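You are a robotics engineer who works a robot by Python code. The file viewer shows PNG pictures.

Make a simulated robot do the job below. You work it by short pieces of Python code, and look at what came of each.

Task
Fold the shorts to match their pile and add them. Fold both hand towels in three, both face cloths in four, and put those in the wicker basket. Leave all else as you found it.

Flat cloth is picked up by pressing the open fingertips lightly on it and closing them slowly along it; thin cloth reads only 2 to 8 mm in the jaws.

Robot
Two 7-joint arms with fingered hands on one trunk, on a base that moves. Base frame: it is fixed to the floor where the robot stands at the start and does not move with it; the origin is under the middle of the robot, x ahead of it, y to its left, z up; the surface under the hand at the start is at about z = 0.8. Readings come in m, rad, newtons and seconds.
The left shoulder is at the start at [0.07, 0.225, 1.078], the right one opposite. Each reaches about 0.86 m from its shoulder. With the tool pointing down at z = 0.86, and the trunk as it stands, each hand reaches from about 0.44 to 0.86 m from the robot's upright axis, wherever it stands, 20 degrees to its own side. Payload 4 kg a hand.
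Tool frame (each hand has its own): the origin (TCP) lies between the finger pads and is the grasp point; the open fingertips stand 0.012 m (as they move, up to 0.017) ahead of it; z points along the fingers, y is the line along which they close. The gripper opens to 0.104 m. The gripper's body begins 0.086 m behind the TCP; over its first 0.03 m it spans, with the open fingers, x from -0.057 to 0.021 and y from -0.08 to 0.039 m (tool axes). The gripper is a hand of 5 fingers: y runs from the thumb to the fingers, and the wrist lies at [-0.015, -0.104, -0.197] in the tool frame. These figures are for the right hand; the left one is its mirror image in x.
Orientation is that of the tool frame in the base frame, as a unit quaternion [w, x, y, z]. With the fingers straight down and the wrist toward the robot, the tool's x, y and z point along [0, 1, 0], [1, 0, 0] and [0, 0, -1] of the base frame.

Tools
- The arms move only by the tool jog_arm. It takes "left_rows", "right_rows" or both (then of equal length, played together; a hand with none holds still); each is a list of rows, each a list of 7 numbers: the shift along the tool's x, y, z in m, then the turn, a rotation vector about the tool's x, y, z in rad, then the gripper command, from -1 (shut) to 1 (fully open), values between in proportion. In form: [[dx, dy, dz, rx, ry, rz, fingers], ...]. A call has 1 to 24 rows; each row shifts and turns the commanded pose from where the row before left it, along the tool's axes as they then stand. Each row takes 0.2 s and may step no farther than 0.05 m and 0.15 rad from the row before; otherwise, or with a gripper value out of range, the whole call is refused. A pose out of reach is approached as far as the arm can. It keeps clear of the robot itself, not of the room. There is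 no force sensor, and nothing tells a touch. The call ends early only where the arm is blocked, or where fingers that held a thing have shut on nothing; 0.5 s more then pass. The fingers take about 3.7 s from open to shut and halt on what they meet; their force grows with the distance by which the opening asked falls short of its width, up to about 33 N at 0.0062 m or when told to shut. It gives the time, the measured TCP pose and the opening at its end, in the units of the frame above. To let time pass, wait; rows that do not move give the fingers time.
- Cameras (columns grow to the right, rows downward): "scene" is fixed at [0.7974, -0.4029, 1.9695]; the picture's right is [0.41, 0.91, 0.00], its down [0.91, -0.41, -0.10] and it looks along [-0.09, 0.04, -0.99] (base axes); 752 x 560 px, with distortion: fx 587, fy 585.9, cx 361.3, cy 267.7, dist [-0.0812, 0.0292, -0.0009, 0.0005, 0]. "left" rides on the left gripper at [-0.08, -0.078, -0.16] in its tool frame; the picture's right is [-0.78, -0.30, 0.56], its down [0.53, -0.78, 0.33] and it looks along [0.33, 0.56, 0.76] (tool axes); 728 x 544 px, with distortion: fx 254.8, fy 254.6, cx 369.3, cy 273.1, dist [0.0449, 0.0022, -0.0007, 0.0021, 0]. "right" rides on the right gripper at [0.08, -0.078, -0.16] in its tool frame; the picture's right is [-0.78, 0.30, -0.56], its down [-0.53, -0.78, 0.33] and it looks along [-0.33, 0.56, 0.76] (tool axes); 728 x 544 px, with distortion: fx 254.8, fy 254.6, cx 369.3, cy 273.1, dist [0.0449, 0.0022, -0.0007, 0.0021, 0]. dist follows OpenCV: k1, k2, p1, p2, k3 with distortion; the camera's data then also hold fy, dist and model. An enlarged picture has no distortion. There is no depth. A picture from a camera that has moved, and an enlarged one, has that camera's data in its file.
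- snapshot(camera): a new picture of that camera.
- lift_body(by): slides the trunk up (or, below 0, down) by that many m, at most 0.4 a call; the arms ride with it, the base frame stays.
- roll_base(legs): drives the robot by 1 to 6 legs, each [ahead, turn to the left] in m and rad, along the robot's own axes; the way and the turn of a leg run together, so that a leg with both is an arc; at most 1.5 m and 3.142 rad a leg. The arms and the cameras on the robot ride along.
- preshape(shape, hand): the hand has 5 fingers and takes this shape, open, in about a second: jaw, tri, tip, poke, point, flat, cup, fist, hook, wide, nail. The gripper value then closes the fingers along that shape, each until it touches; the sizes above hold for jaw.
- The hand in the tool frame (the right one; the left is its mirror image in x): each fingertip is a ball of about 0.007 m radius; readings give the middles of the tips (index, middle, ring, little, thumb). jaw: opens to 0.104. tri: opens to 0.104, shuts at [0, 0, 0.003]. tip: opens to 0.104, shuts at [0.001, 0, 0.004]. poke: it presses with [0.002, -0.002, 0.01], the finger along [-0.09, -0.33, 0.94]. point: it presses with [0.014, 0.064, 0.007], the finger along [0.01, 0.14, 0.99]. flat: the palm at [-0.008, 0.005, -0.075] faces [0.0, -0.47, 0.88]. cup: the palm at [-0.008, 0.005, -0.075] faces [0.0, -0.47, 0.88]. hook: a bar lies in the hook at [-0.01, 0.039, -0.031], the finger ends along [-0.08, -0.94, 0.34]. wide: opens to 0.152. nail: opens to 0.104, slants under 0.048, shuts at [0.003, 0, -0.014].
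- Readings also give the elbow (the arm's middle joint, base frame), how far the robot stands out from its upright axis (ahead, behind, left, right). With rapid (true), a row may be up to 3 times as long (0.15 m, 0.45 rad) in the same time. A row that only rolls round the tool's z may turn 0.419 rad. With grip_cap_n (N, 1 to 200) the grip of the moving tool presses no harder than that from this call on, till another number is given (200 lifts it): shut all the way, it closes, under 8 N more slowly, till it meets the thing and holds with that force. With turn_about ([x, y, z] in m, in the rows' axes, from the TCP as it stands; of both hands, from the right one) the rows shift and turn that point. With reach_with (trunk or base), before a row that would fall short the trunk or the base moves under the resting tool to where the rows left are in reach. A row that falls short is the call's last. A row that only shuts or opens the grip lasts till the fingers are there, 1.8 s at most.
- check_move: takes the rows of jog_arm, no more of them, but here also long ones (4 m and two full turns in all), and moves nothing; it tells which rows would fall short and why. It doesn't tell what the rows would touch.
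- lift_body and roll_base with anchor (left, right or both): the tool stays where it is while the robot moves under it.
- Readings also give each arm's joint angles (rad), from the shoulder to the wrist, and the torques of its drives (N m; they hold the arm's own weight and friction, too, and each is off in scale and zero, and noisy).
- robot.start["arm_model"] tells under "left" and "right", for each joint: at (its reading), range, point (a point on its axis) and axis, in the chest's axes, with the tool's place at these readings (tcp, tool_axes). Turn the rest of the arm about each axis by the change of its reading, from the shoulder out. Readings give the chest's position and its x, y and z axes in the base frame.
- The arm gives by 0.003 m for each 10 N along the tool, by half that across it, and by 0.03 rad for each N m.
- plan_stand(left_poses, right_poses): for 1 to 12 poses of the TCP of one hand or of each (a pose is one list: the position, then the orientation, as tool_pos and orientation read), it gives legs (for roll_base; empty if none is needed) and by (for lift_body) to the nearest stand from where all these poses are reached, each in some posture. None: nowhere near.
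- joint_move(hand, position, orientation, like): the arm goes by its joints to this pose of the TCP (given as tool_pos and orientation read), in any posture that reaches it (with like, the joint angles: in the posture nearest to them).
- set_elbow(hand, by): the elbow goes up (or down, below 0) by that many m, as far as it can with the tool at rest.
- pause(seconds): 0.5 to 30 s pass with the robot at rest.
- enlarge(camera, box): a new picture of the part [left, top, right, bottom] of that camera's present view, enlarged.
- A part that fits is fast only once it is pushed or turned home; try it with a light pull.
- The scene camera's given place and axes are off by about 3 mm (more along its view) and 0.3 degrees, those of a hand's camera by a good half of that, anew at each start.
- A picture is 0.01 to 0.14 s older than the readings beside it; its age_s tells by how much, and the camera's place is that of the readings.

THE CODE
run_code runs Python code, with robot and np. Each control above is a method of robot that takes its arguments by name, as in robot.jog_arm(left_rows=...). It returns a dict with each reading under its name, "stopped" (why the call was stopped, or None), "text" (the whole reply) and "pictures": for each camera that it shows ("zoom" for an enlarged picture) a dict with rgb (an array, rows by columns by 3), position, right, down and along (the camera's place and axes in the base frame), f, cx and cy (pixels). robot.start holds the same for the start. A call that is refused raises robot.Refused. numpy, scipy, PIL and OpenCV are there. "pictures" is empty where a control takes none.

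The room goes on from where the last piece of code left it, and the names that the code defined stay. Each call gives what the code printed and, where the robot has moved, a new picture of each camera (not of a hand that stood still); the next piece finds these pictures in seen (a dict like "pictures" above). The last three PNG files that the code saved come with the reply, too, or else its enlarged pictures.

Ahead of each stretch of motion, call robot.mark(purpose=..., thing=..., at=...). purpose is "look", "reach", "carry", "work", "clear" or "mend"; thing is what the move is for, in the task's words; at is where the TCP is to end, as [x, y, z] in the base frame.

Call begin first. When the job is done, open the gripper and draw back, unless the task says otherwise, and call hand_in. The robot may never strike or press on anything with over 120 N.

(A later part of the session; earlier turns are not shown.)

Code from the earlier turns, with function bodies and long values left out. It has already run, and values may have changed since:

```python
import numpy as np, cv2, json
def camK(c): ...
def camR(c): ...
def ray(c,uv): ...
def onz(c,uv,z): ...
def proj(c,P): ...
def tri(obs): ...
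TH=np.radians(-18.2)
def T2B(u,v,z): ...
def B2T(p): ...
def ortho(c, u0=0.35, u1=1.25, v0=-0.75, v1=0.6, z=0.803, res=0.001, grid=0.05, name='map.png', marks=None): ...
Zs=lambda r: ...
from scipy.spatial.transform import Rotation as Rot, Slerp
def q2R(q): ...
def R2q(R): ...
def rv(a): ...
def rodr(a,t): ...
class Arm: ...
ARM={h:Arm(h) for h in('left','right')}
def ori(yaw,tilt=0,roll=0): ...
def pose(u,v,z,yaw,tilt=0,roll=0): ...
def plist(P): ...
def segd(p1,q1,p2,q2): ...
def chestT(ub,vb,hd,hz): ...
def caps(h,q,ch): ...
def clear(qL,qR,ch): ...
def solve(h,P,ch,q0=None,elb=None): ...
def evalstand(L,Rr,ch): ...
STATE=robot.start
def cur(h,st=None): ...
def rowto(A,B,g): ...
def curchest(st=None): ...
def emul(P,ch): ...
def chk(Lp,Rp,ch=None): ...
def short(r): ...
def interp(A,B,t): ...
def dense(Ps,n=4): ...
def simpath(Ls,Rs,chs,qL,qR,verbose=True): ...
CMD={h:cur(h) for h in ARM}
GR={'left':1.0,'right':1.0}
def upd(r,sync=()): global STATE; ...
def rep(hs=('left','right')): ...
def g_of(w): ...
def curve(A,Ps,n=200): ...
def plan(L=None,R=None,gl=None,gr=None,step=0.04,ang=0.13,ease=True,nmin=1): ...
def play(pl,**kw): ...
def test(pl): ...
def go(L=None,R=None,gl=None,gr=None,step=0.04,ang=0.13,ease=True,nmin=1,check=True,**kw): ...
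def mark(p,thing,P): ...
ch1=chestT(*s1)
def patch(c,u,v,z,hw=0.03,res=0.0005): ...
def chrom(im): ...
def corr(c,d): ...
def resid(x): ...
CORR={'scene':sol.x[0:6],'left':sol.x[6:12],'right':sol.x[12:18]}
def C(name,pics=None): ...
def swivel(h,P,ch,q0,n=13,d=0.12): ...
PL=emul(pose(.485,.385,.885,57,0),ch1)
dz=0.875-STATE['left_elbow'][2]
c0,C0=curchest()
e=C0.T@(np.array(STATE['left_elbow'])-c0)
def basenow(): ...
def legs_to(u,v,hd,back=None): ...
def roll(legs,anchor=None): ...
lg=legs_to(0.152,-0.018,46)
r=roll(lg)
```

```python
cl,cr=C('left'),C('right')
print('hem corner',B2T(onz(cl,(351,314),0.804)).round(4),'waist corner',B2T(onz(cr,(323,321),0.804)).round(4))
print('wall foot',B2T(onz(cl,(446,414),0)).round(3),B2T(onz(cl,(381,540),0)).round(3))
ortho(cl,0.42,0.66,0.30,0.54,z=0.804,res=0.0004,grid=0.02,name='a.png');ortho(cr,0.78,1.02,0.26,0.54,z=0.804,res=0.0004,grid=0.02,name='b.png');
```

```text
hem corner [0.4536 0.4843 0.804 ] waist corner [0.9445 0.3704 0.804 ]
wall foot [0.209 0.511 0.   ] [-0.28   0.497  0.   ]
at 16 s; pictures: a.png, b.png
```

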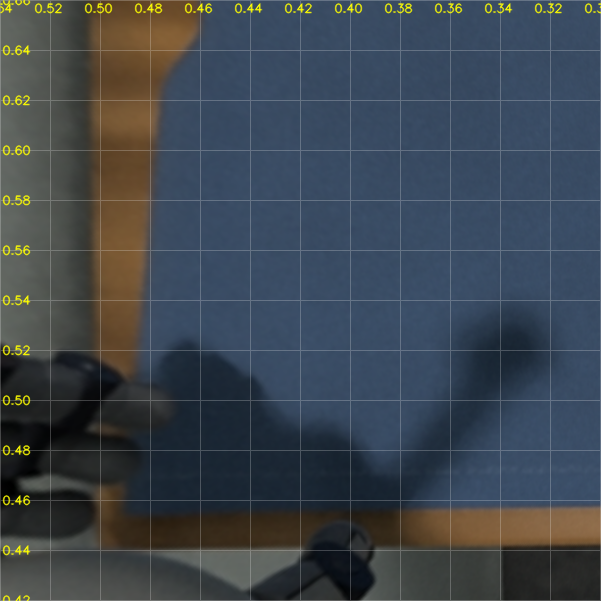

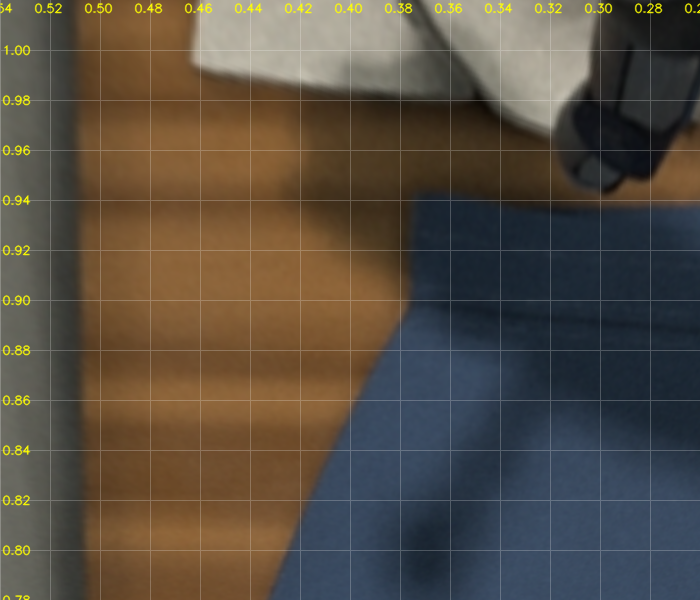

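```python
gL=pose(0.488,0.447,0.819,88);gRr=pose(0.897,0.338,0.819,65)
def up(P,dz): return (P[0]+np.array([0,0,dz]),P[1])
mark('reach','shorts',gL)
pl=plan(L=[up(gL,0.025),gL],R=[up(gRr,0.04),gRr],step=[0.035,0.015])
print(test(pl))
qL=np.array(STATE['left_joint angles'])
for P,g in pl['left']:
    qL,e,Pp=solve('left',P,curchest(),qL)
print('elbow',B2T(curchest()[0]+curchest()[1]@Pp[3]),qL.round(2))
if not test(pl):
    r=play(pl);rep();print(STATE['left_fingertips'],STATE['right_fingertips'],STATE['left_joint torques'],STATE['right_joint torques'])
```

```text
[]
elbow [0.19452634 0.31029501 0.87505209] [ 0.59 -0.06 -0.62  1.6  -0.36 -1.92  1.14]
left T [0.4887 0.4471 0.8189] dev [ 0.7  0.1 -0.1] 0.004 w 0.0501 elb [0.19 0.34 0.88] q [ 0.64  0.   -0.7   1.6  -0.24 -1.94  1.23]
right T [0.8974 0.3377 0.8184] dev [ 0.4 -0.3 -0.6] 0.002 w 0.0497 elb [0.65 0.01 1.03] q [ 1.14  0.42 -0.74  0.61  1.04 -0.97 -0.35]
base [ 0.157 -0.015] 47.4 chest 1.14 t 17.6
[[-0.0056, 0.0317, 0.0039], [0.0111, 0.0323, 0.0039], [0.0272, 0.0333, 0.0001], [0.0431, 0.0355, -0.0116], [-0.0008, -0.0325, 0.0031]] [[0.0064, 0.0316, 0.0035], [-0.0109, 0.0311, 0.0037], [-0.0272, 0.0329, 0.0], [-0.0419, 0.0345, -0.0126], [-0.0004, -0.0332, 0.0026]] [11.02, -3.03, 2.63, 6.89, -0.31, 0.27, -0.13] [14.4, 1.58, 2.17, 6.94, 0.1, 0.9, -0.06]
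at 18 s; pictures: scene, right, left
```

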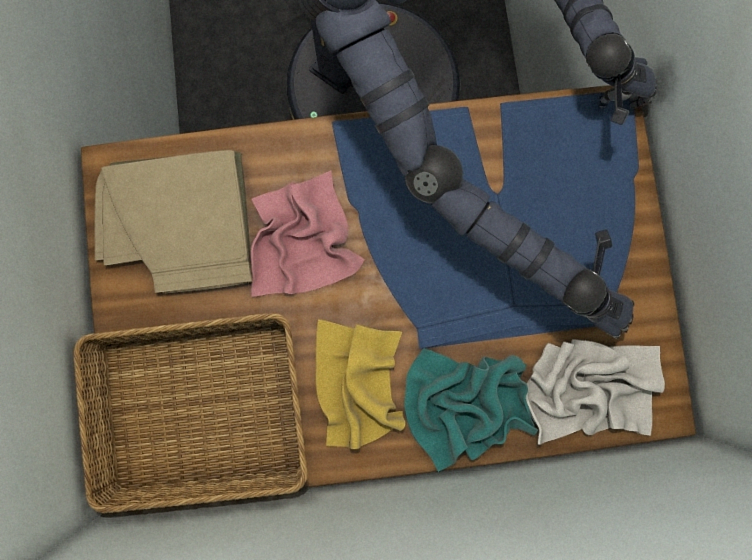

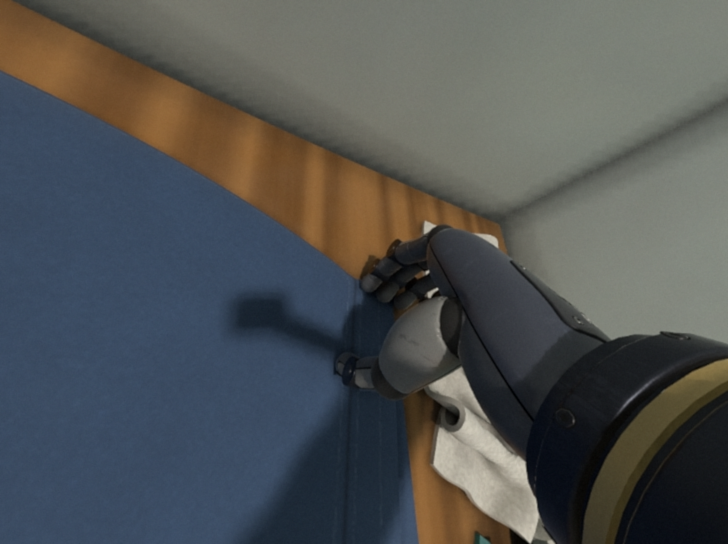

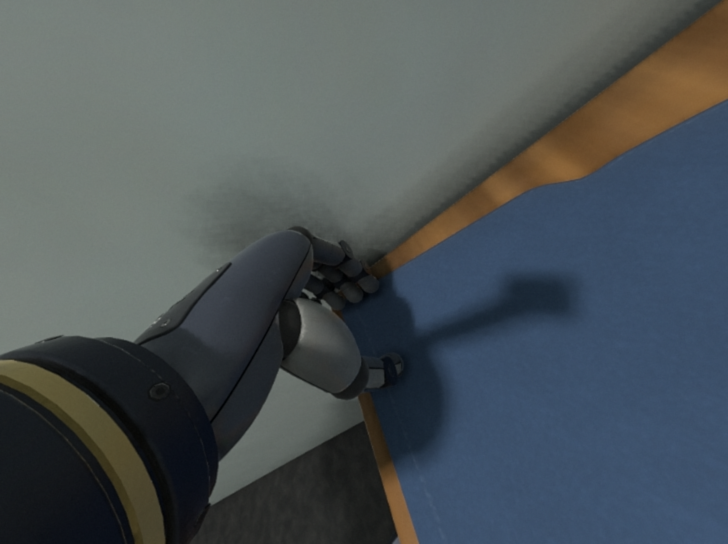

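```python
def tips(): 
    for h in ARM: print(h,np.array(STATE[h+'_fingertips'])[[0,1,2,4]].tolist(),STATE[h+'_joint torques'])
r=go(L=[up(gL,-0.006)],R=[up(gRr,-0.006)],step=0.004,check=False);rep();tips()
```

```text
left T [0.4878 0.4465 0.8137] dev [-0.2 -0.5  0.7] 0.002 w 0.0499 elb [0.19 0.33 0.88] q [ 0.63  0.   -0.71  1.59 -0.25 -1.93  1.24]
right T [0.8977 0.3381 0.8147] dev [0.7 0.1 1.7] 0.003 w 0.0497 elb [0.65 0.02 1.03] q [ 1.14  0.41 -0.74  0.59  1.04 -0.96 -0.36]
base [ 0.157 -0.015] 47.4 chest 1.14 t 18.7
left [[-0.0056, 0.0317, 0.0039], [0.0111, 0.0323, 0.0039], [0.0272, 0.0333, 0.0001], [-0.0008, -0.0325, 0.0031]] [10.75, -2.99, 2.48, 6.45, -0.18, 0.13, -0.06]
right [[0.0064, 0.0316, 0.0035], [-0.0109, 0.0311, 0.0037], [-0.0272, 0.0329, 0.0], [-0.0004, -0.0332, 0.0026]] [12.82, 1.13, 1.73, 5.4, -0.02, 0.52, -0.09]
at 19 s; pictures: scene, right, left
```

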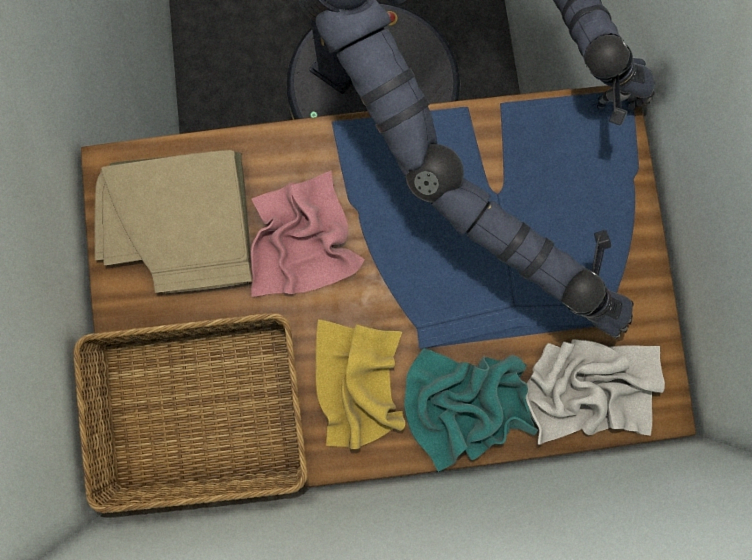

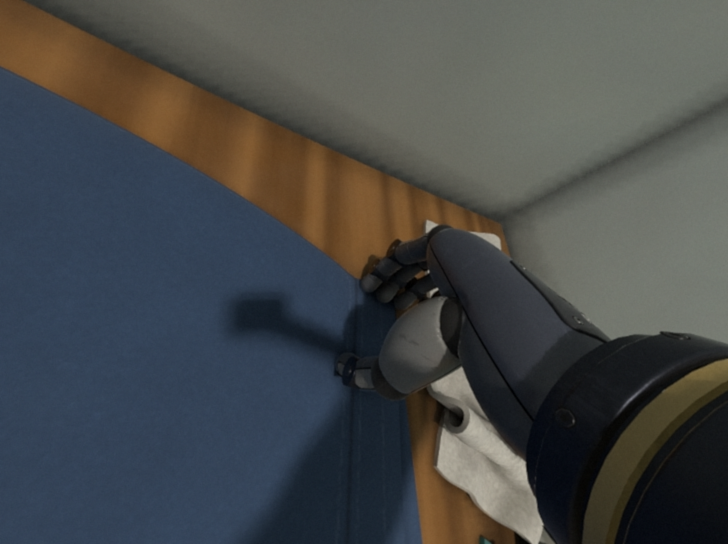

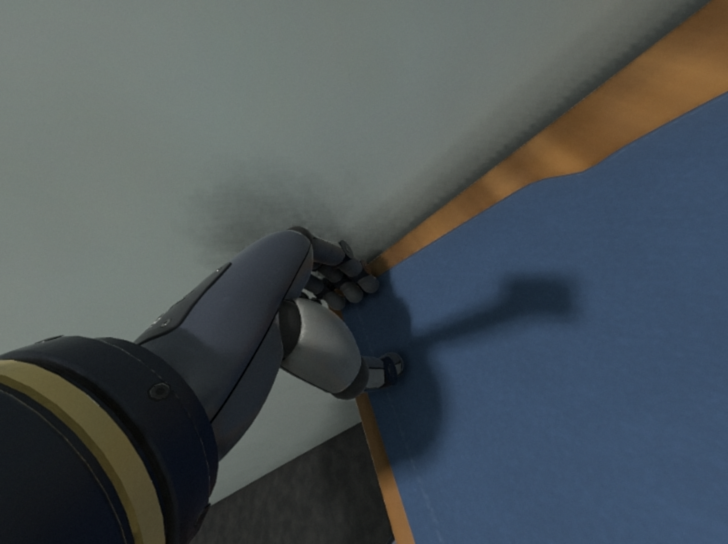

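```python
def pinch(hs,shift=None,dz=None,rate=0.005,hold=3):
    # shift: -1 thumb stays, +1 fingers stay, 0 symmetric
    pl={}; w0={h:(GR[h]+1)*0.052 for h in hs}; n=int(np.ceil(max(w0.values())/rate))
    for h in hs:
        A=CMD[h]; s=(shift or {}).get(h,0); d=(dz or {}).get(h,0); rows=[]
        for i in range(n+hold):
            w=min(w0[h],max(0,(n-1-i)*rate)); mv=(w0[h]-max(w,0.005))/2
            g=g_of(w) if w>0.0125 else -1.0
            rows.append(((A[0]+A[1][:,1]*s*mv+np.array([0,0,d]),A[1]),g))
        pl[h]=rows
    return play(pl)
r=pinch(['left','right'],shift={'left':-0.9,'right':-0.9},dz={'left':-0.0012});rep();tips()
robot.enlarge(camera='left',box=[270,220,480,400]);robot.enlarge(camera='right',box=[260,220,470,400]);
```

```text
left T [0.4871 0.4263 0.8135] dev [-0.2 -0.5  1.7] 0.003 w 0.0 elb [0.19 0.32 0.88] q [ 0.61 -0.02 -0.73  1.62 -0.27 -1.96  1.25]
right T [0.8885 0.3188 0.8154] dev [ 0.  -0.8  2.4] 0.003 w 0.0 elb [ 0.66 -0.02  1.01] q [ 1.06  0.5  -0.73  0.79  1.02 -1.   -0.27]
base [ 0.157 -0.015] 47.4 chest 1.14 t 21.7
left [[-0.0072, 0.003, 0.0045], [0.0106, 0.0007, 0.0042], [0.0282, 0.0, 0.0001], [0.0006, 0.0024, 0.0019]] [9.2, -3.18, 1.81, 5.8, -0.07, 0.1, -0.05]
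right [[0.0065, 0.0056, 0.0055], [-0.0104, 0.0019, 0.0041], [-0.0272, -0.0001, 0.0014], [-0.001, -0.0016, 0.0026]] [11.46, 2.3, 2.27, 4.77, -0.13, 0.33, -0.11]
at 22 s; pictures: scene, right, left, 046_zoom.png, 047_zoom.png
```

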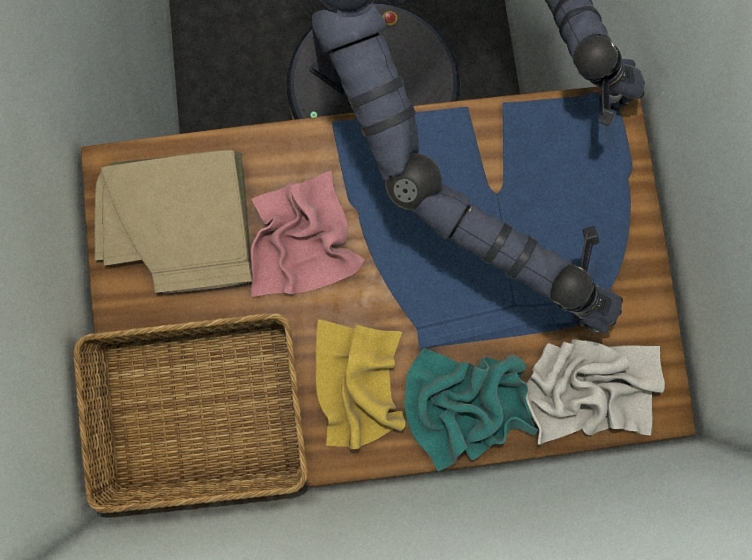

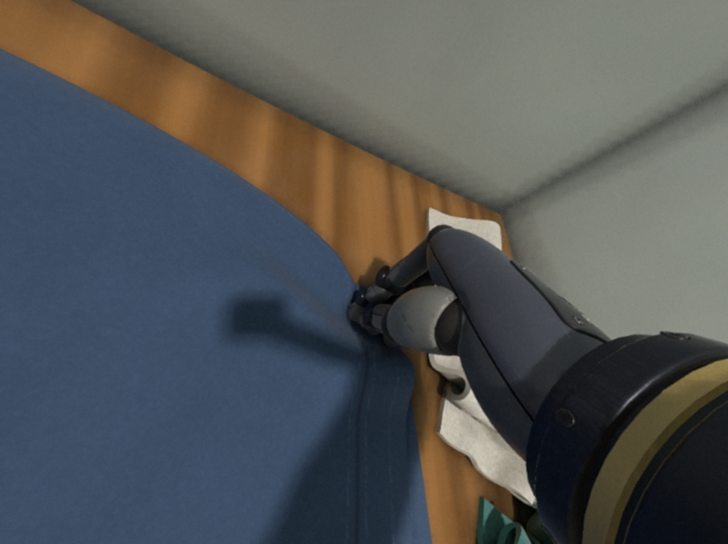

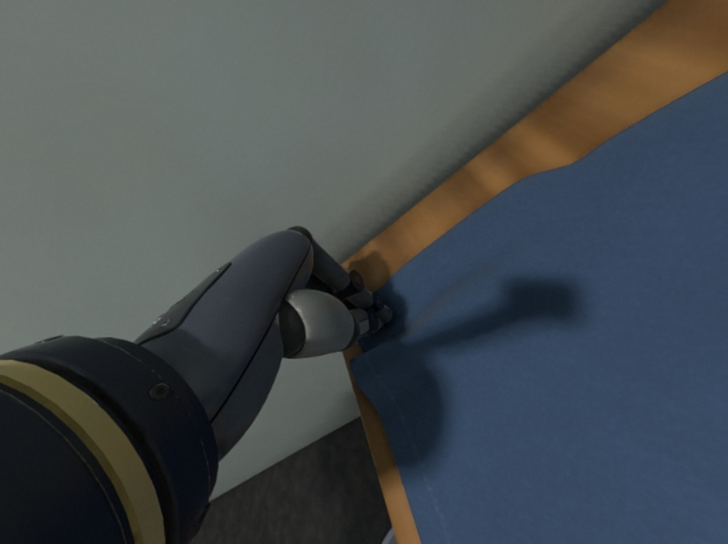

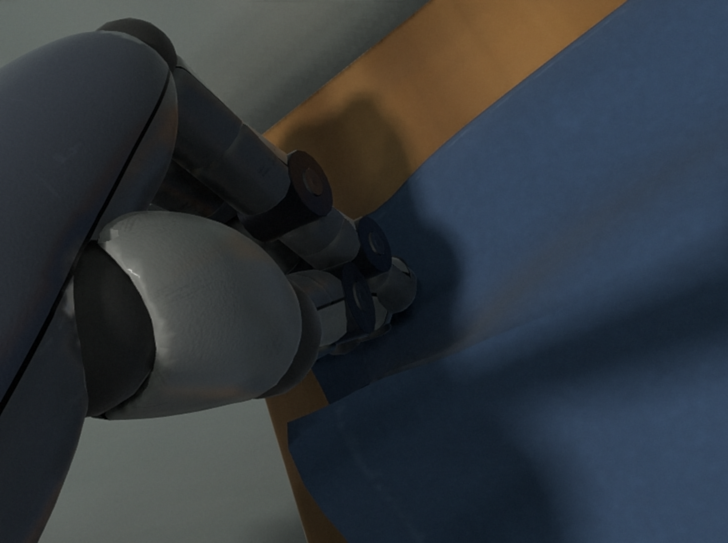

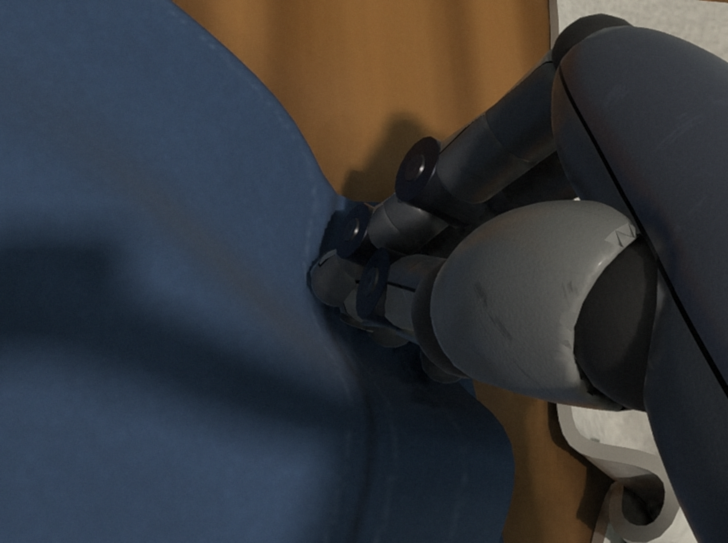

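```python
mark('mend','shorts',pose(0.488,0.40,0.815,88))
aL=pose(0.490,0.405,0.855,88,2);aR=pose(0.882,0.300,0.855,65,2)
r=go(L=[up(CMD['left'],0.02),aL],R=[up(CMD['right'],0.02),aR],gl=[-0.6,g_of(0.085)],gr=[-0.6,g_of(0.085)],step=0.005,ease=False);rep();tips()
cl,cr=C('left'),C('right')
ortho(cl,0.42,0.66,0.28,0.54,z=0.804,res=0.0004,grid=0.02,name='a.png');ortho(cr,0.78,1.02,0.22,0.50,z=0.804,res=0.0004,grid=0.02,name='b.png');
```

```text
left T [0.4906 0.4062 0.8544] dev [ 0.6  1.2 -0.6] 0.007 w 0.0839 elb [0.22 0.27 0.87] q [ 0.55 -0.19 -0.61  1.69 -0.54 -2.01  1.05]
right T [0.8824 0.2992 0.8544] dev [ 0.4 -0.8 -0.6] 0.003 w 0.0867 elb [ 0.67 -0.06  1.01] q [ 1.02  0.61 -0.7   1.03  1.02 -1.07 -0.17]
base [ 0.157 -0.015] 47.4 chest 1.14 t 25.9
left [[-0.0056, 0.0493, 0.0047], [0.0112, 0.0491, 0.0041], [0.0282, 0.0499, 0.0005], [0.0002, -0.0499, 0.0031]] [9.87, -4.88, 0.31, 6.57, -0.3, 0.36, -0.05]
right [[0.0064, 0.0503, 0.004], [-0.0109, 0.0487, 0.0041], [-0.0282, 0.0495, 0.0007], [0.0002, -0.0501, 0.0028]] [13.49, 2.24, 4.28, 5.77, 0.06, 0.92, -0.13]
at 26 s; pictures: scene, right, left, a.png, b.png
```

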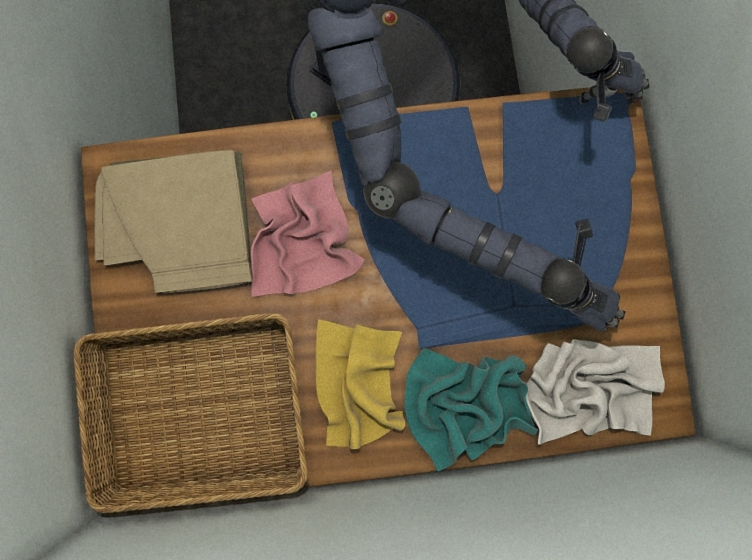

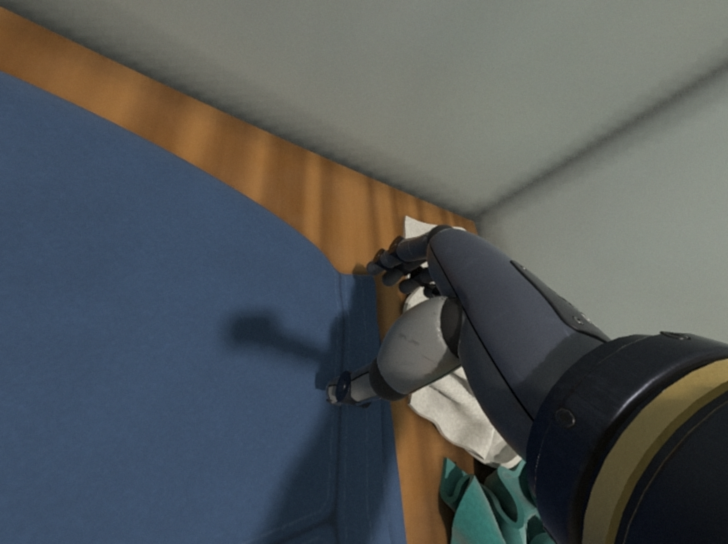

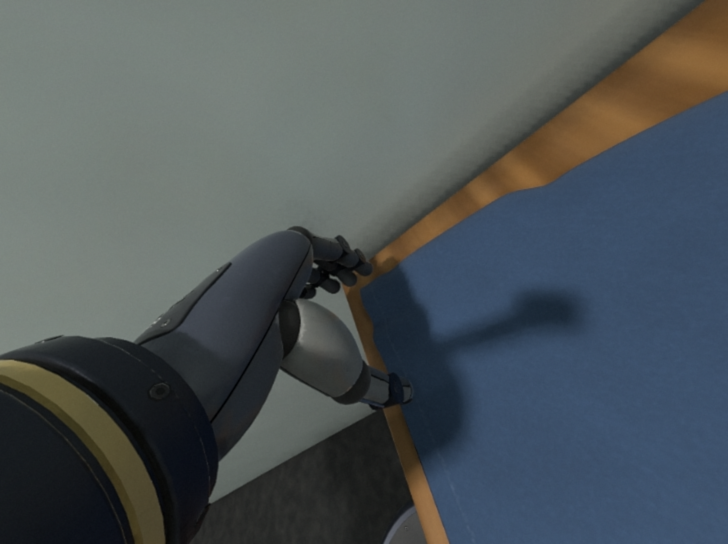

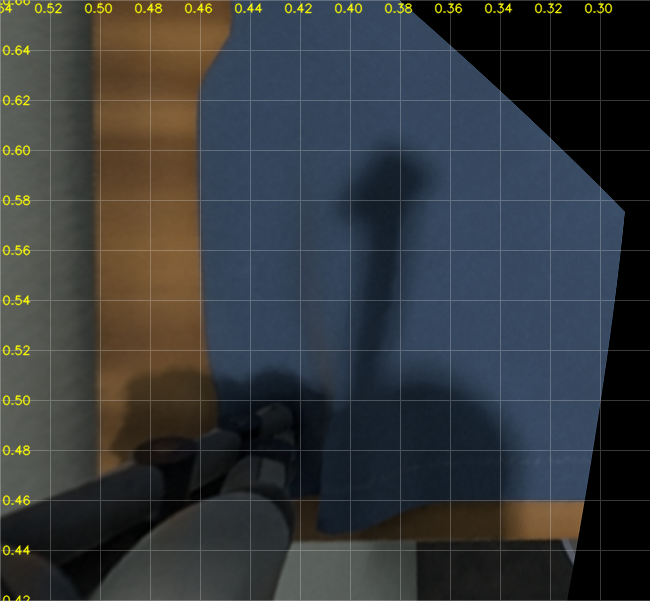

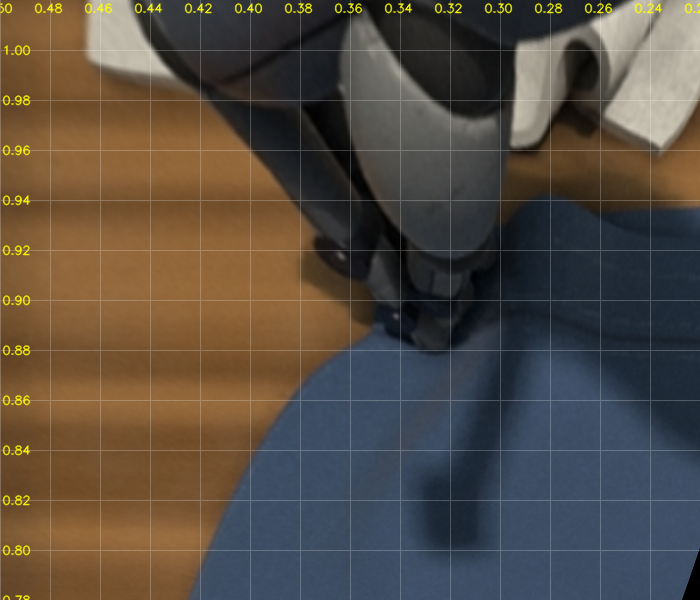

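```python
def snap(name):
    r=robot.snapshot(camera=name); return corr(r['pictures'][name],CORR[name])
cl,cr=C('left'),C('right')
ortho(cl,0.42,0.66,0.28,0.54,z=0.804,res=0.0004,grid=0.02,name='a.png');ortho(cr,0.78,1.02,0.22,0.50,z=0.804,res=0.0004,grid=0.02,name='b.png');
```

```text
at 26 s; pictures: a.png, b.png
```

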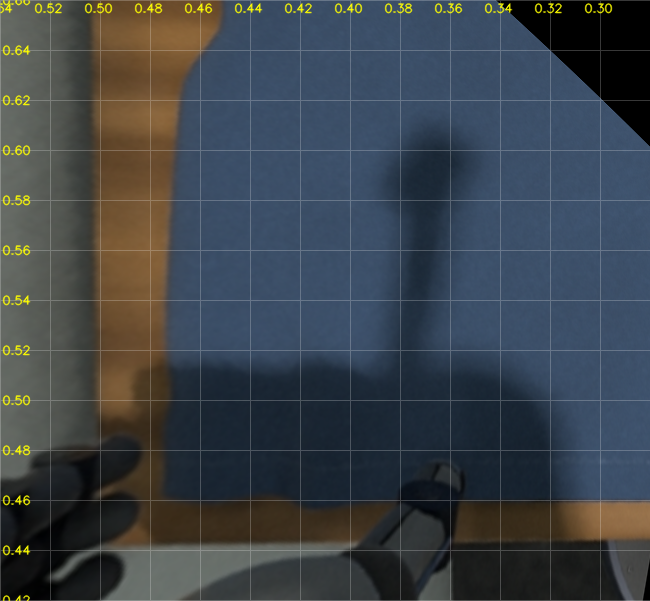

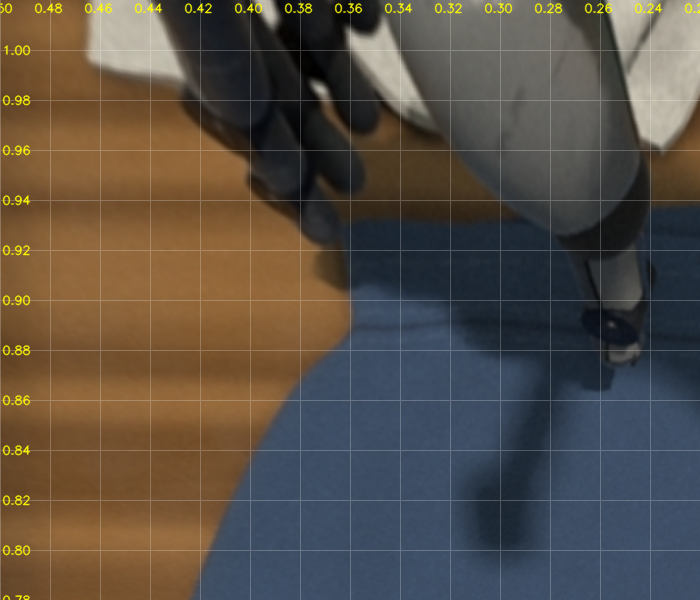

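```python
def rdev():
    for h in ARM:
        P=cur(h); T=np.array(STATE[h+'_fingertips']); W=P[0]+T@P[1].T
        print(h,'rot dev',Rot.from_matrix(CMD[h][1].T@P[1]).as_rotvec().round(4),'tip z',(W[:,2]).round(4))
gL=pose(0.492,0.416,0.8115,86,1.0);gRr=pose(0.886,0.309,0.8115,68,1.0)
mark('reach','shorts',gL)
r=go(L=[up(gL,0.012),gL],R=[up(gRr,0.012),gRr],step=[0.015,0.005]);rep();tips();rdev()
```

```text
left T [0.4922 0.417  0.8134] dev [0.2 1.  1.9] 0.003 w 0.0856 elb [0.19 0.32 0.88] q [ 0.61 -0.02 -0.77  1.63 -0.27 -1.96  1.26]
right T [0.8864 0.3079 0.8141] dev [ 0.4 -1.1  2.6] 0.005 w 0.0856 elb [ 0.66 -0.03  1.  ] q [ 1.02  0.54 -0.71  0.86  1.06 -1.   -0.33]
base [ 0.157 -0.015] 47.4 chest 1.14 t 27.6
left [[-0.0056, 0.0493, 0.0047], [0.0112, 0.0491, 0.0041], [0.0282, 0.0499, 0.0005], [-0.0003, -0.0506, 0.0025]] [9.15, -3.55, 2.02, 5.56, -0.04, 0.03, -0.15]
right [[0.0062, 0.0501, 0.0046], [-0.0109, 0.0487, 0.0041], [-0.0282, 0.0495, 0.0007], [0.0, -0.0512, 0.0023]] [11.79, 2.49, 2.33, 5.37, -0.12, 0.43, -0.09]
left rot dev [ 0.0006 -0.0028 -0.0009] tip z [0.8095 0.8101 0.8137 0.8293 0.81  ]
right rot dev [-0.0041 -0.0007  0.0026] tip z [0.8106 0.8111 0.8145 0.8298 0.8107]
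at 28 s; pictures: scene, right, left
```

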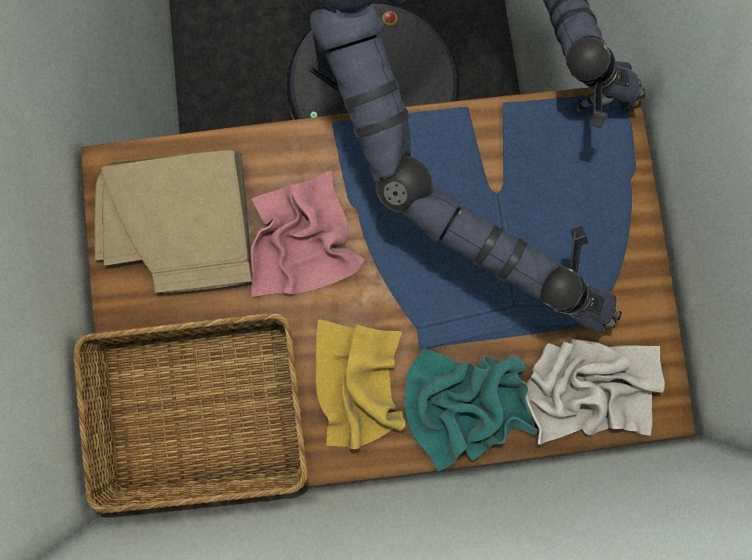

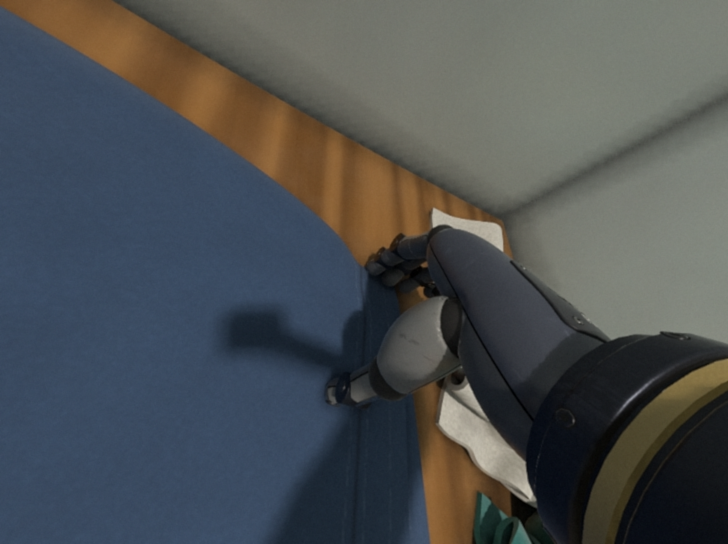

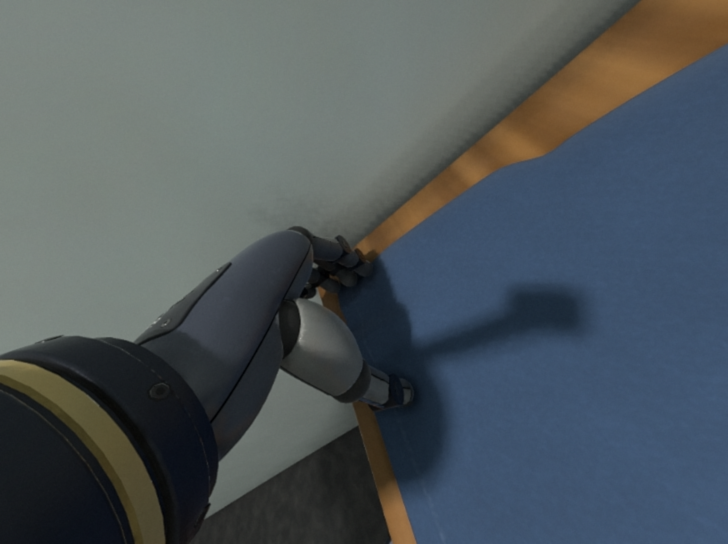

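```python
def lev(w): return np.degrees(np.arcsin(0.0018/(max(w,0.012)+0.014)))+0.15
def close_to(hs,w1,shift=None,dz=None,rate=0.005,hold=0):
    pl={}; w0={h:(GR[h]+1)*0.052 for h in hs}; n=int(np.ceil((max(w0.values())-w1)/rate))
    for h in hs:
        A=CMD[h]; s=(shift or {}).get(h,0); d=(dz or {}).get(h,0); rows=[]
        yh=A[1][:,1].copy();yh[2]=0;yh/=np.linalg.norm(yh)
        for i in range(n+hold):
            w=min(w0[h],w1+max(0,(n-1-i)*rate)); mv=(w0[h]-max(w,0.008))/2
            g=g_of(w) if w>0.0125 else -1.0
            rows.append(((A[0]+yh*s*mv+np.array([0,0,d]),A[1]@rv([-np.radians(lev(w)-lev(w0[h])),0,0])),g))
        pl[h]=rows
    return play(pl)
r=close_to(['left','right'],0.04,shift={'left':-0.9,'right':-0.9},dz={'left':-0.0005});rep();tips();rdev()
robot.enlarge(camera='left',box=[270,220,480,400]);robot.enlarge(camera='right',box=[260,220,470,400]);
```

```text
left T [0.4905 0.3978 0.8122] dev [-0.1  2.   1.2] 0.002 w 0.0239 elb [0.19 0.32 0.88] q [ 0.61 -0.02 -0.83  1.66 -0.27 -2.    1.31]
right T [0.8784 0.2895 0.8131] dev [-0.  -0.7  1.6] 0.009 w 0.0232 elb [ 0.66 -0.06  0.99] q [ 0.95  0.61 -0.69  1.    1.06 -1.   -0.27]
base [ 0.157 -0.015] 47.4 chest 1.139 t 30.0
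left [[-0.0058, 0.0165, 0.0027], [0.0106, 0.0175, 0.0021], [0.028, 0.018, 0.0], [-0.0031, 0.0024, -0.0044]] [8.46, -3.73, 1.59, 5.33, 0.01, 0.09, -0.11]
right [[0.006, 0.0178, 0.0028], [-0.0113, 0.0182, 0.0024], [-0.0278, 0.0193, 0.0011], [0.0019, 0.0007, -0.0035]] [11.13, 3.13, 3.47, 5.41, -0.02, 0.37, -0.12]
left rot dev [ 0.0004  0.0023 -0.0009] tip z [0.81   0.8107 0.8128 0.8252 0.8167]
right rot dev [-0.0086 -0.002   0.0007] tip z [0.811  0.8115 0.8128 0.8256 0.8166]
at 31 s; pictures: scene, right, left, 056_zoom.png, 057_zoom.png
```

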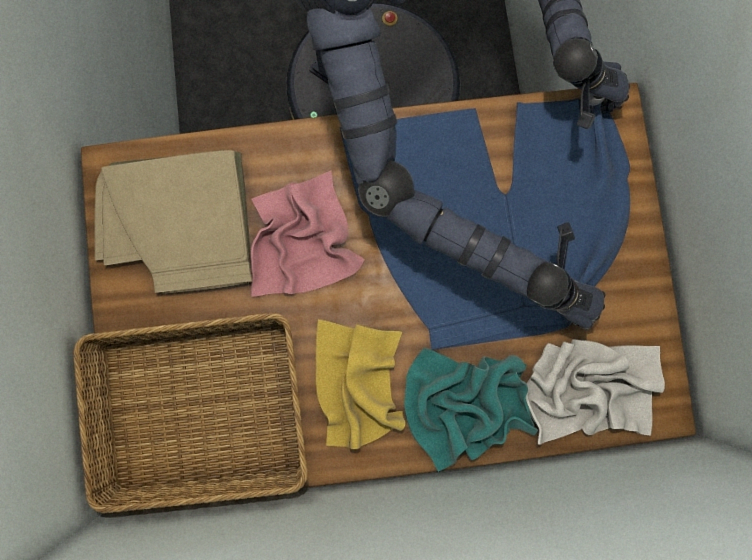

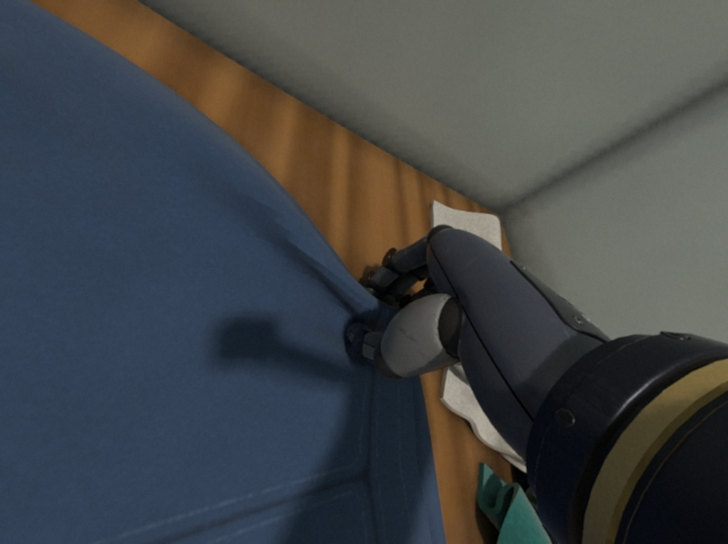

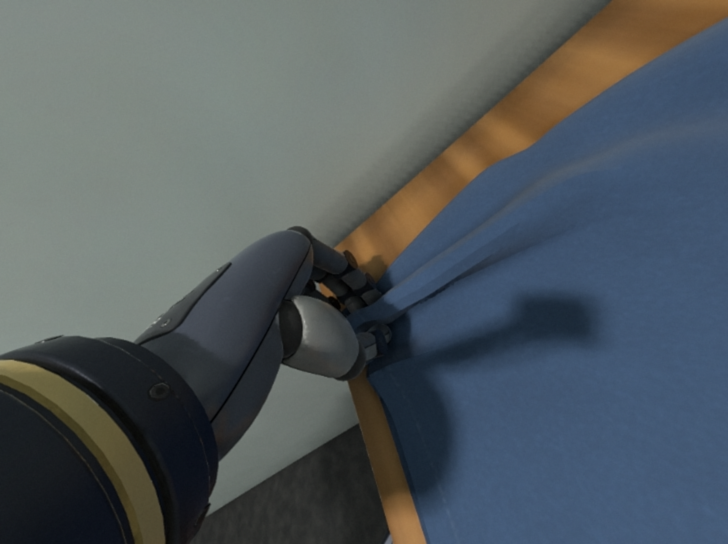

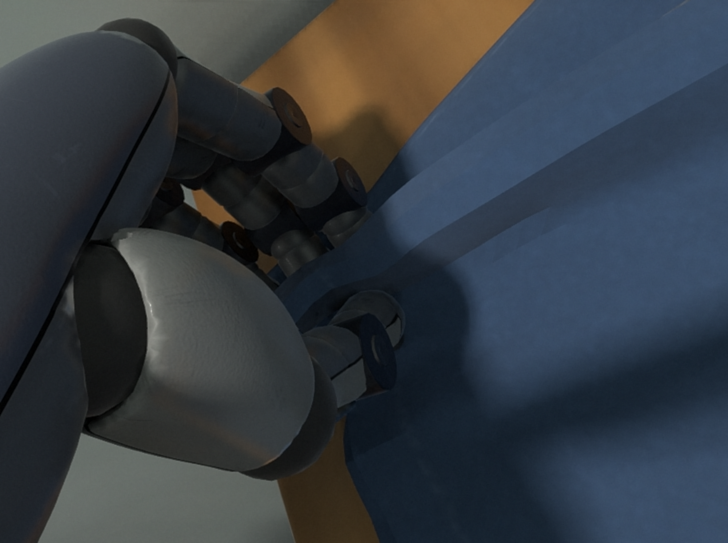

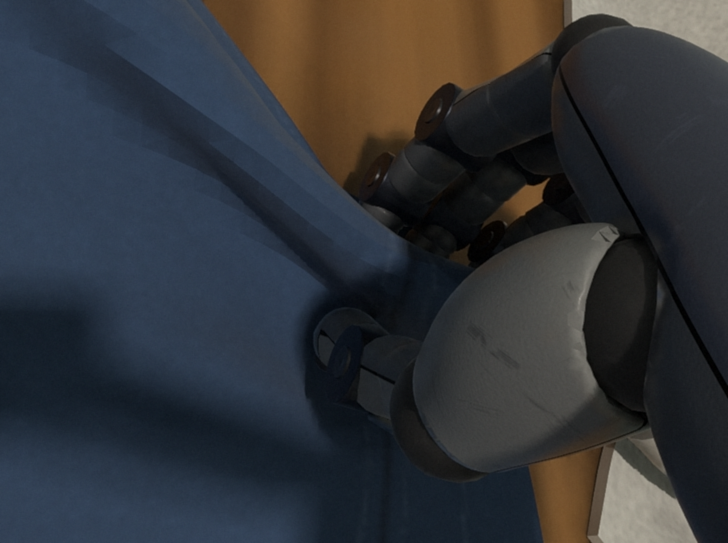

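```python
mark('work','shorts',pose(.49,.17,1.05,30))
pl={h:[(CMD[h],-1.0)]*3 for h in ARM}
r=play(pl);rep();tips()
r=go(L=[pose(.492,.385,.86,80,10)],R=[pose(.88,.283,.85,66,6)],step=0.015);rep();tips()
```

```text
left T [0.4903 0.397  0.8129] dev [-0.3  1.2  1.9] 0.002 w 0.0099 elb [0.19 0.32 0.88] q [ 0.61 -0.02 -0.83  1.66 -0.27 -2.    1.31]
right T [0.8781 0.2896 0.8135] dev [-0.4 -0.6  2. ] 0.009 w 0.012 elb [ 0.66 -0.06  0.99] q [ 0.95  0.61 -0.69  1.    1.06 -1.   -0.27]
base [ 0.157 -0.015] 47.4 chest 1.139 t 32.1
left [[-0.0015, 0.0134, 0.0035], [0.0106, 0.0117, 0.0033], [0.0284, 0.0079, 0.0007], [-0.0013, -0.0011, -0.0008]] [8.19, -3.39, 1.71, 5.87, -0.12, 0.28, 0.01]
right [[0.007, 0.0148, 0.0031], [-0.0104, 0.0121, 0.0034], [-0.0284, 0.0109, -0.0002], [0.001, -0.0021, -0.001]] [10.76, 3.0, 3.31, 4.87, -0.07, 0.46, -0.1]
left T [0.4924 0.3869 0.8593] dev [ 0.4  1.9 -0.7] 0.005 w 0.003 elb [0.2  0.31 0.87] q [ 0.58 -0.07 -0.84  1.78 -0.46 -2.01  1.13]
right T [0.8805 0.282  0.8504] dev [ 0.5 -1.   0.4] 0.008 w 0.0064 elb [ 0.66 -0.09  1.  ] q [ 0.94  0.7  -0.68  1.15  1.06 -1.   -0.17]
base [ 0.157 -0.015] 47.4 chest 1.14 t 34.0
left [[-0.0076, 0.0155, 0.0048], [0.0113, 0.0074, 0.0029], [0.0281, 0.0041, -0.0002], [-0.0022, 0.0053, -0.0023]] [9.29, -3.87, 2.31, 6.25, -0.43, 0.34, -0.01]
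right [[0.01, 0.0122, 0.0039], [-0.0111, 0.0134, 0.0036], [-0.0276, 0.0065, 0.0007], [0.0003, 0.0012, -0.0012]] [11.91, 3.93, 5.1, 6.09, -0.06, 1.01, -0.11]
at 34 s; pictures: scene, right, left
```

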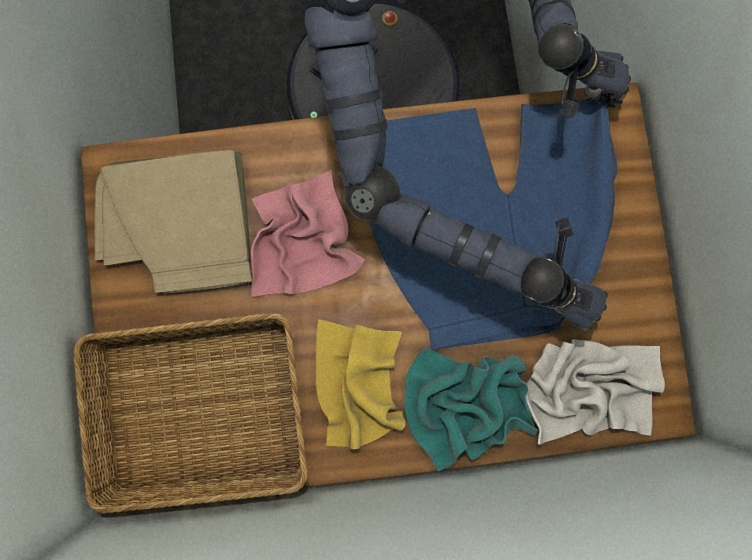

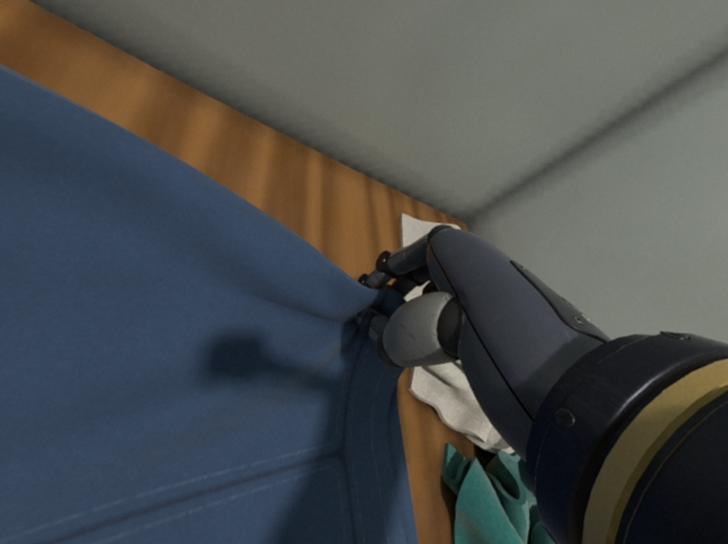

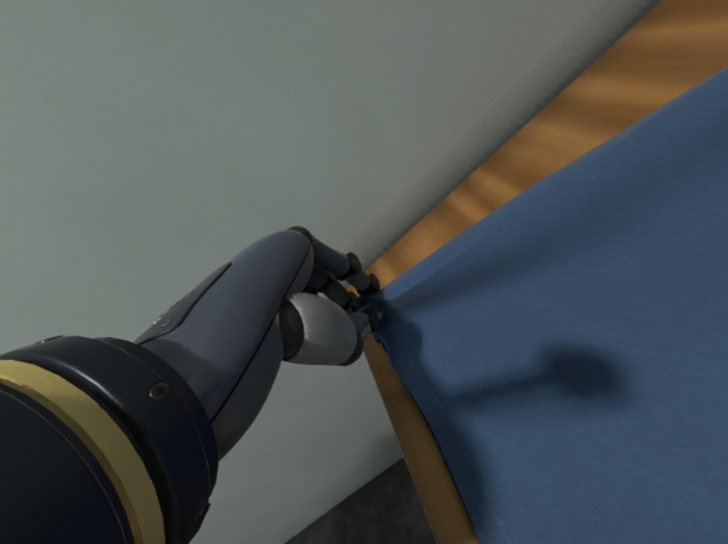

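```python
sc=C('scene');ortho(sc,0.40,1.02,-0.2,0.54,z=0.804,res=0.0008,name='a.png');
robot.enlarge(camera='left',box=[300,240,460,380]);
```

```text
at 35 s; pictures: a.png
```

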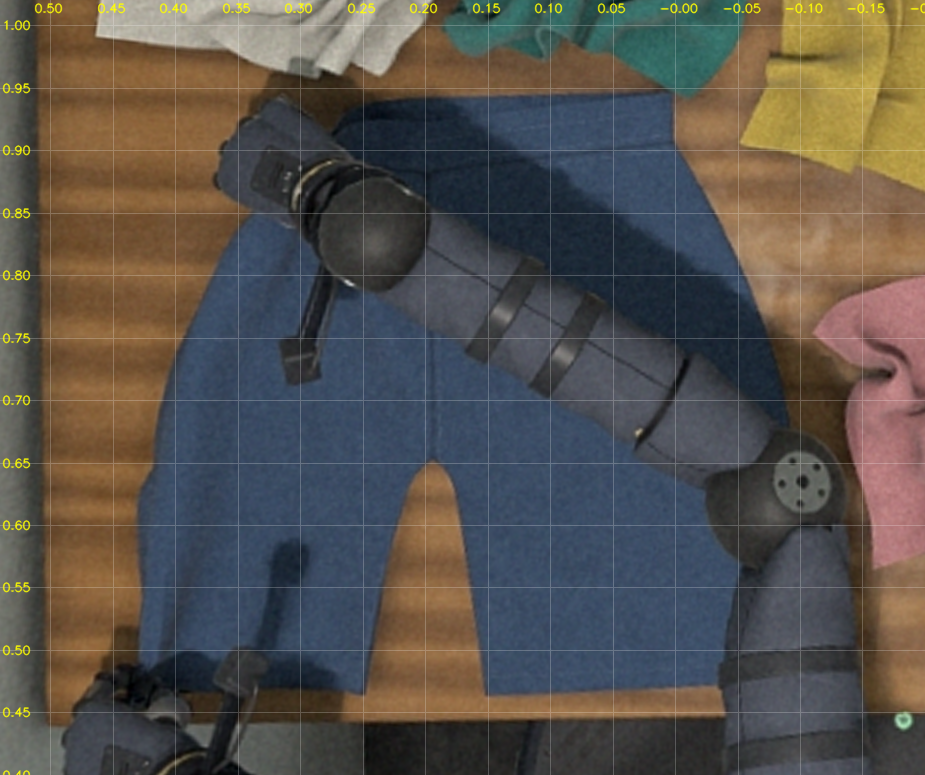

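```python
def arc_end(d,t,st=None):
    u,v,h=st or basenow(); a=np.radians(h)
    ch=d if abs(t)<1e-6 else 2*d/t*np.sin(t/2)
    return u+ch*np.cos(a+t/2),v+ch*np.sin(a+t/2),h+np.degrees(t)
hz=STATE['chest position'][2]
for (d,t,ye,te,dzz) in [(0,0,20,10,0),(-0.12,-0.2,45,20,0),(-0.16,-0.2,60,25,0),(-0.16,-0.35,60,25,0),(-0.2,-0.25,70,25,0),(-0.2,-0.25,70,25,0.06)]:
    s=arc_end(d,t);c2=chestT(*s,hz+dzz);c1=curchest()
    Ls=[pose(.492,.33,.93,72,22),pose(.492,.24,.98,62,30),pose(.492,.24,.98,62,30),pose(.492,.10,.96,(62+ye)/2,30),pose(.495,.0,.84,ye,te)]
    Rs=[pose(.882,.26,.875,66,15),pose(.882,.22,.89,65,28),pose(.882,.22,.89,65,28),pose(.884,.16,.885,62,35),pose(.886,.12,.84,62,38)]
    chs=[c1,c1,c2,c2,c2]
    print(np.round(s,2),ye,te,dzz,'\n  ',short(chk(Ls,Rs,chs)))
    simpath([CMD['left']]+Ls,[CMD['right']]+Rs,[c1]+chs,np.array(STATE['left_joint angles']),np.array(STATE['right_joint angles']),verbose=(d==-0.16 and t==-0.35))
```

```text
[ 1.600e-01 -2.000e-02  4.742e+01] 20 10 0 
   left : row 1, 2, 3, 4, 5 (row 1: the arm would meet the robot's body; short by 0.026 m and 0.07 rad; no clear posture reaches the last pose from here; it doe
[ 0.07 -0.09 35.96] 45 20 0 
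   left : row 1, 2, 3, 4, 5 (row 1: the arm would meet the robot's body; short by 0.026 m and 0.07 rad; the last pose is in reach with the trunk moved by -0.1 m
[ 0.04 -0.12 35.96] 60 25 0 
   left : row 1, 2, 3, 4, 5 (row 1: the arm would meet the robot's body; short by 0.026 m and 0.07 rad; no clear posture reaches the last pose from here; it doe | right: row 3, 4, 5 (row 3: the arm is stretched; short by 0.048 m and 0.035 rad; the last pose is in reach with the trunk moved by -0.05 m; with reach_with t
[ 0.03 -0.11 27.37] 60 25 0 
   left : row 1, 2, 3, 4, 5 (row 1: the arm would meet the robot's body; short by 0.026 m and 0.07 rad; no clear posture reaches the last pose from here; it doe | right: row 3, 4, 5 (row 3: the arm is stretched; short by 0.097 m and 0.087 rad; no clear posture reaches the last pose from here; it does with the base 0.1 
0 err 0.0 arm/wall/body [0.17 0.1  0.12] eL [0.2  0.29 0.87] eR [ 0.67 -0.09  1.  ] [ 0.5 -0.1 -0.8  1.8 -0.5 -2.   1.1] [ 0.9  0.7 -0.7  1.1  1.1 -1.  -0.2]
1 err 0.0 arm/wall/body [0.17 0.12 0.08] eL [0.21 0.24 0.86] eR [ 0.66 -0.14  0.99] [ 0.5 -0.2 -0.9  2.  -0.8 -2.   0.8] [ 0.8  0.8 -0.6  1.3  1.1 -0.9 -0.1]
2 err 0.0 arm/wall/body [0.1  0.2  0.05] eL [0.22 0.2  0.86] eR [ 0.65 -0.21  0.98] [ 0.4 -0.3 -1.1  2.  -1.  -2.   0.7] [ 0.6  1.  -0.5  1.5  1.2 -0.6 -0.2]
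3 err 0.144 arm/wall/body [0.09 0.27 0.06] eL [0.19 0.16 0.88] eR [ 0.47 -0.13  1.03] [ 0.6 -0.1 -0.6  1.9 -0.9 -1.8  0.7] [ 1.2  0.  -0.8  0.4  1.6 -0.7 -1. ]
4 err 0.129 arm/wall/body [0.01 0.3  0.08] eL [0.19 0.08 0.88] eR [ 0.48 -0.16  1.02] [ 0.5 -0.4 -0.9  1.8 -1.1 -1.9  0.9] [ 1.2  0.1 -0.5  0.4  1.7 -0.6 -1.3]
5 err 0.08 arm/wall/body [-0.04  0.34  0.06] eL [0.18 0.07 0.88] eR [ 0.48 -0.17  1.  ] [ 0.5 -0.4 -1.2  1.4 -0.9 -2.   1.4] [ 1.1  0.1 -0.3  0.4  1.7 -0.7 -1.5]
[ 0.   -0.14 33.1 ] 70 25 0 
   left : row 1, 2, 3, 4, 5 (row 1: the arm would meet the robot's body; short by 0.026 m and 0.07 rad; no clear posture reaches the last pose from here; it doe | right: row 3, 4, 5 (row 3: the arm is stretched; short by 0.108 m and 0.07 rad; no clear posture reaches the last pose from here; it does with the base 0.1 m
[ 0.   -0.14 33.1 ] 70 25 0.06 
   left : row 1, 2, 3, 5 (row 1: the arm would meet the robot's body; short by 0.026 m and 0.07 rad; no clear posture reaches the last pose from here; it does w | right: row 3, 4, 5 (row 3: the arm is stretched; short by 0.122 m and 0.087 rad; no clear posture reaches the last pose from here; it does with the base 0.1
at 35 s; pictures: scene
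```

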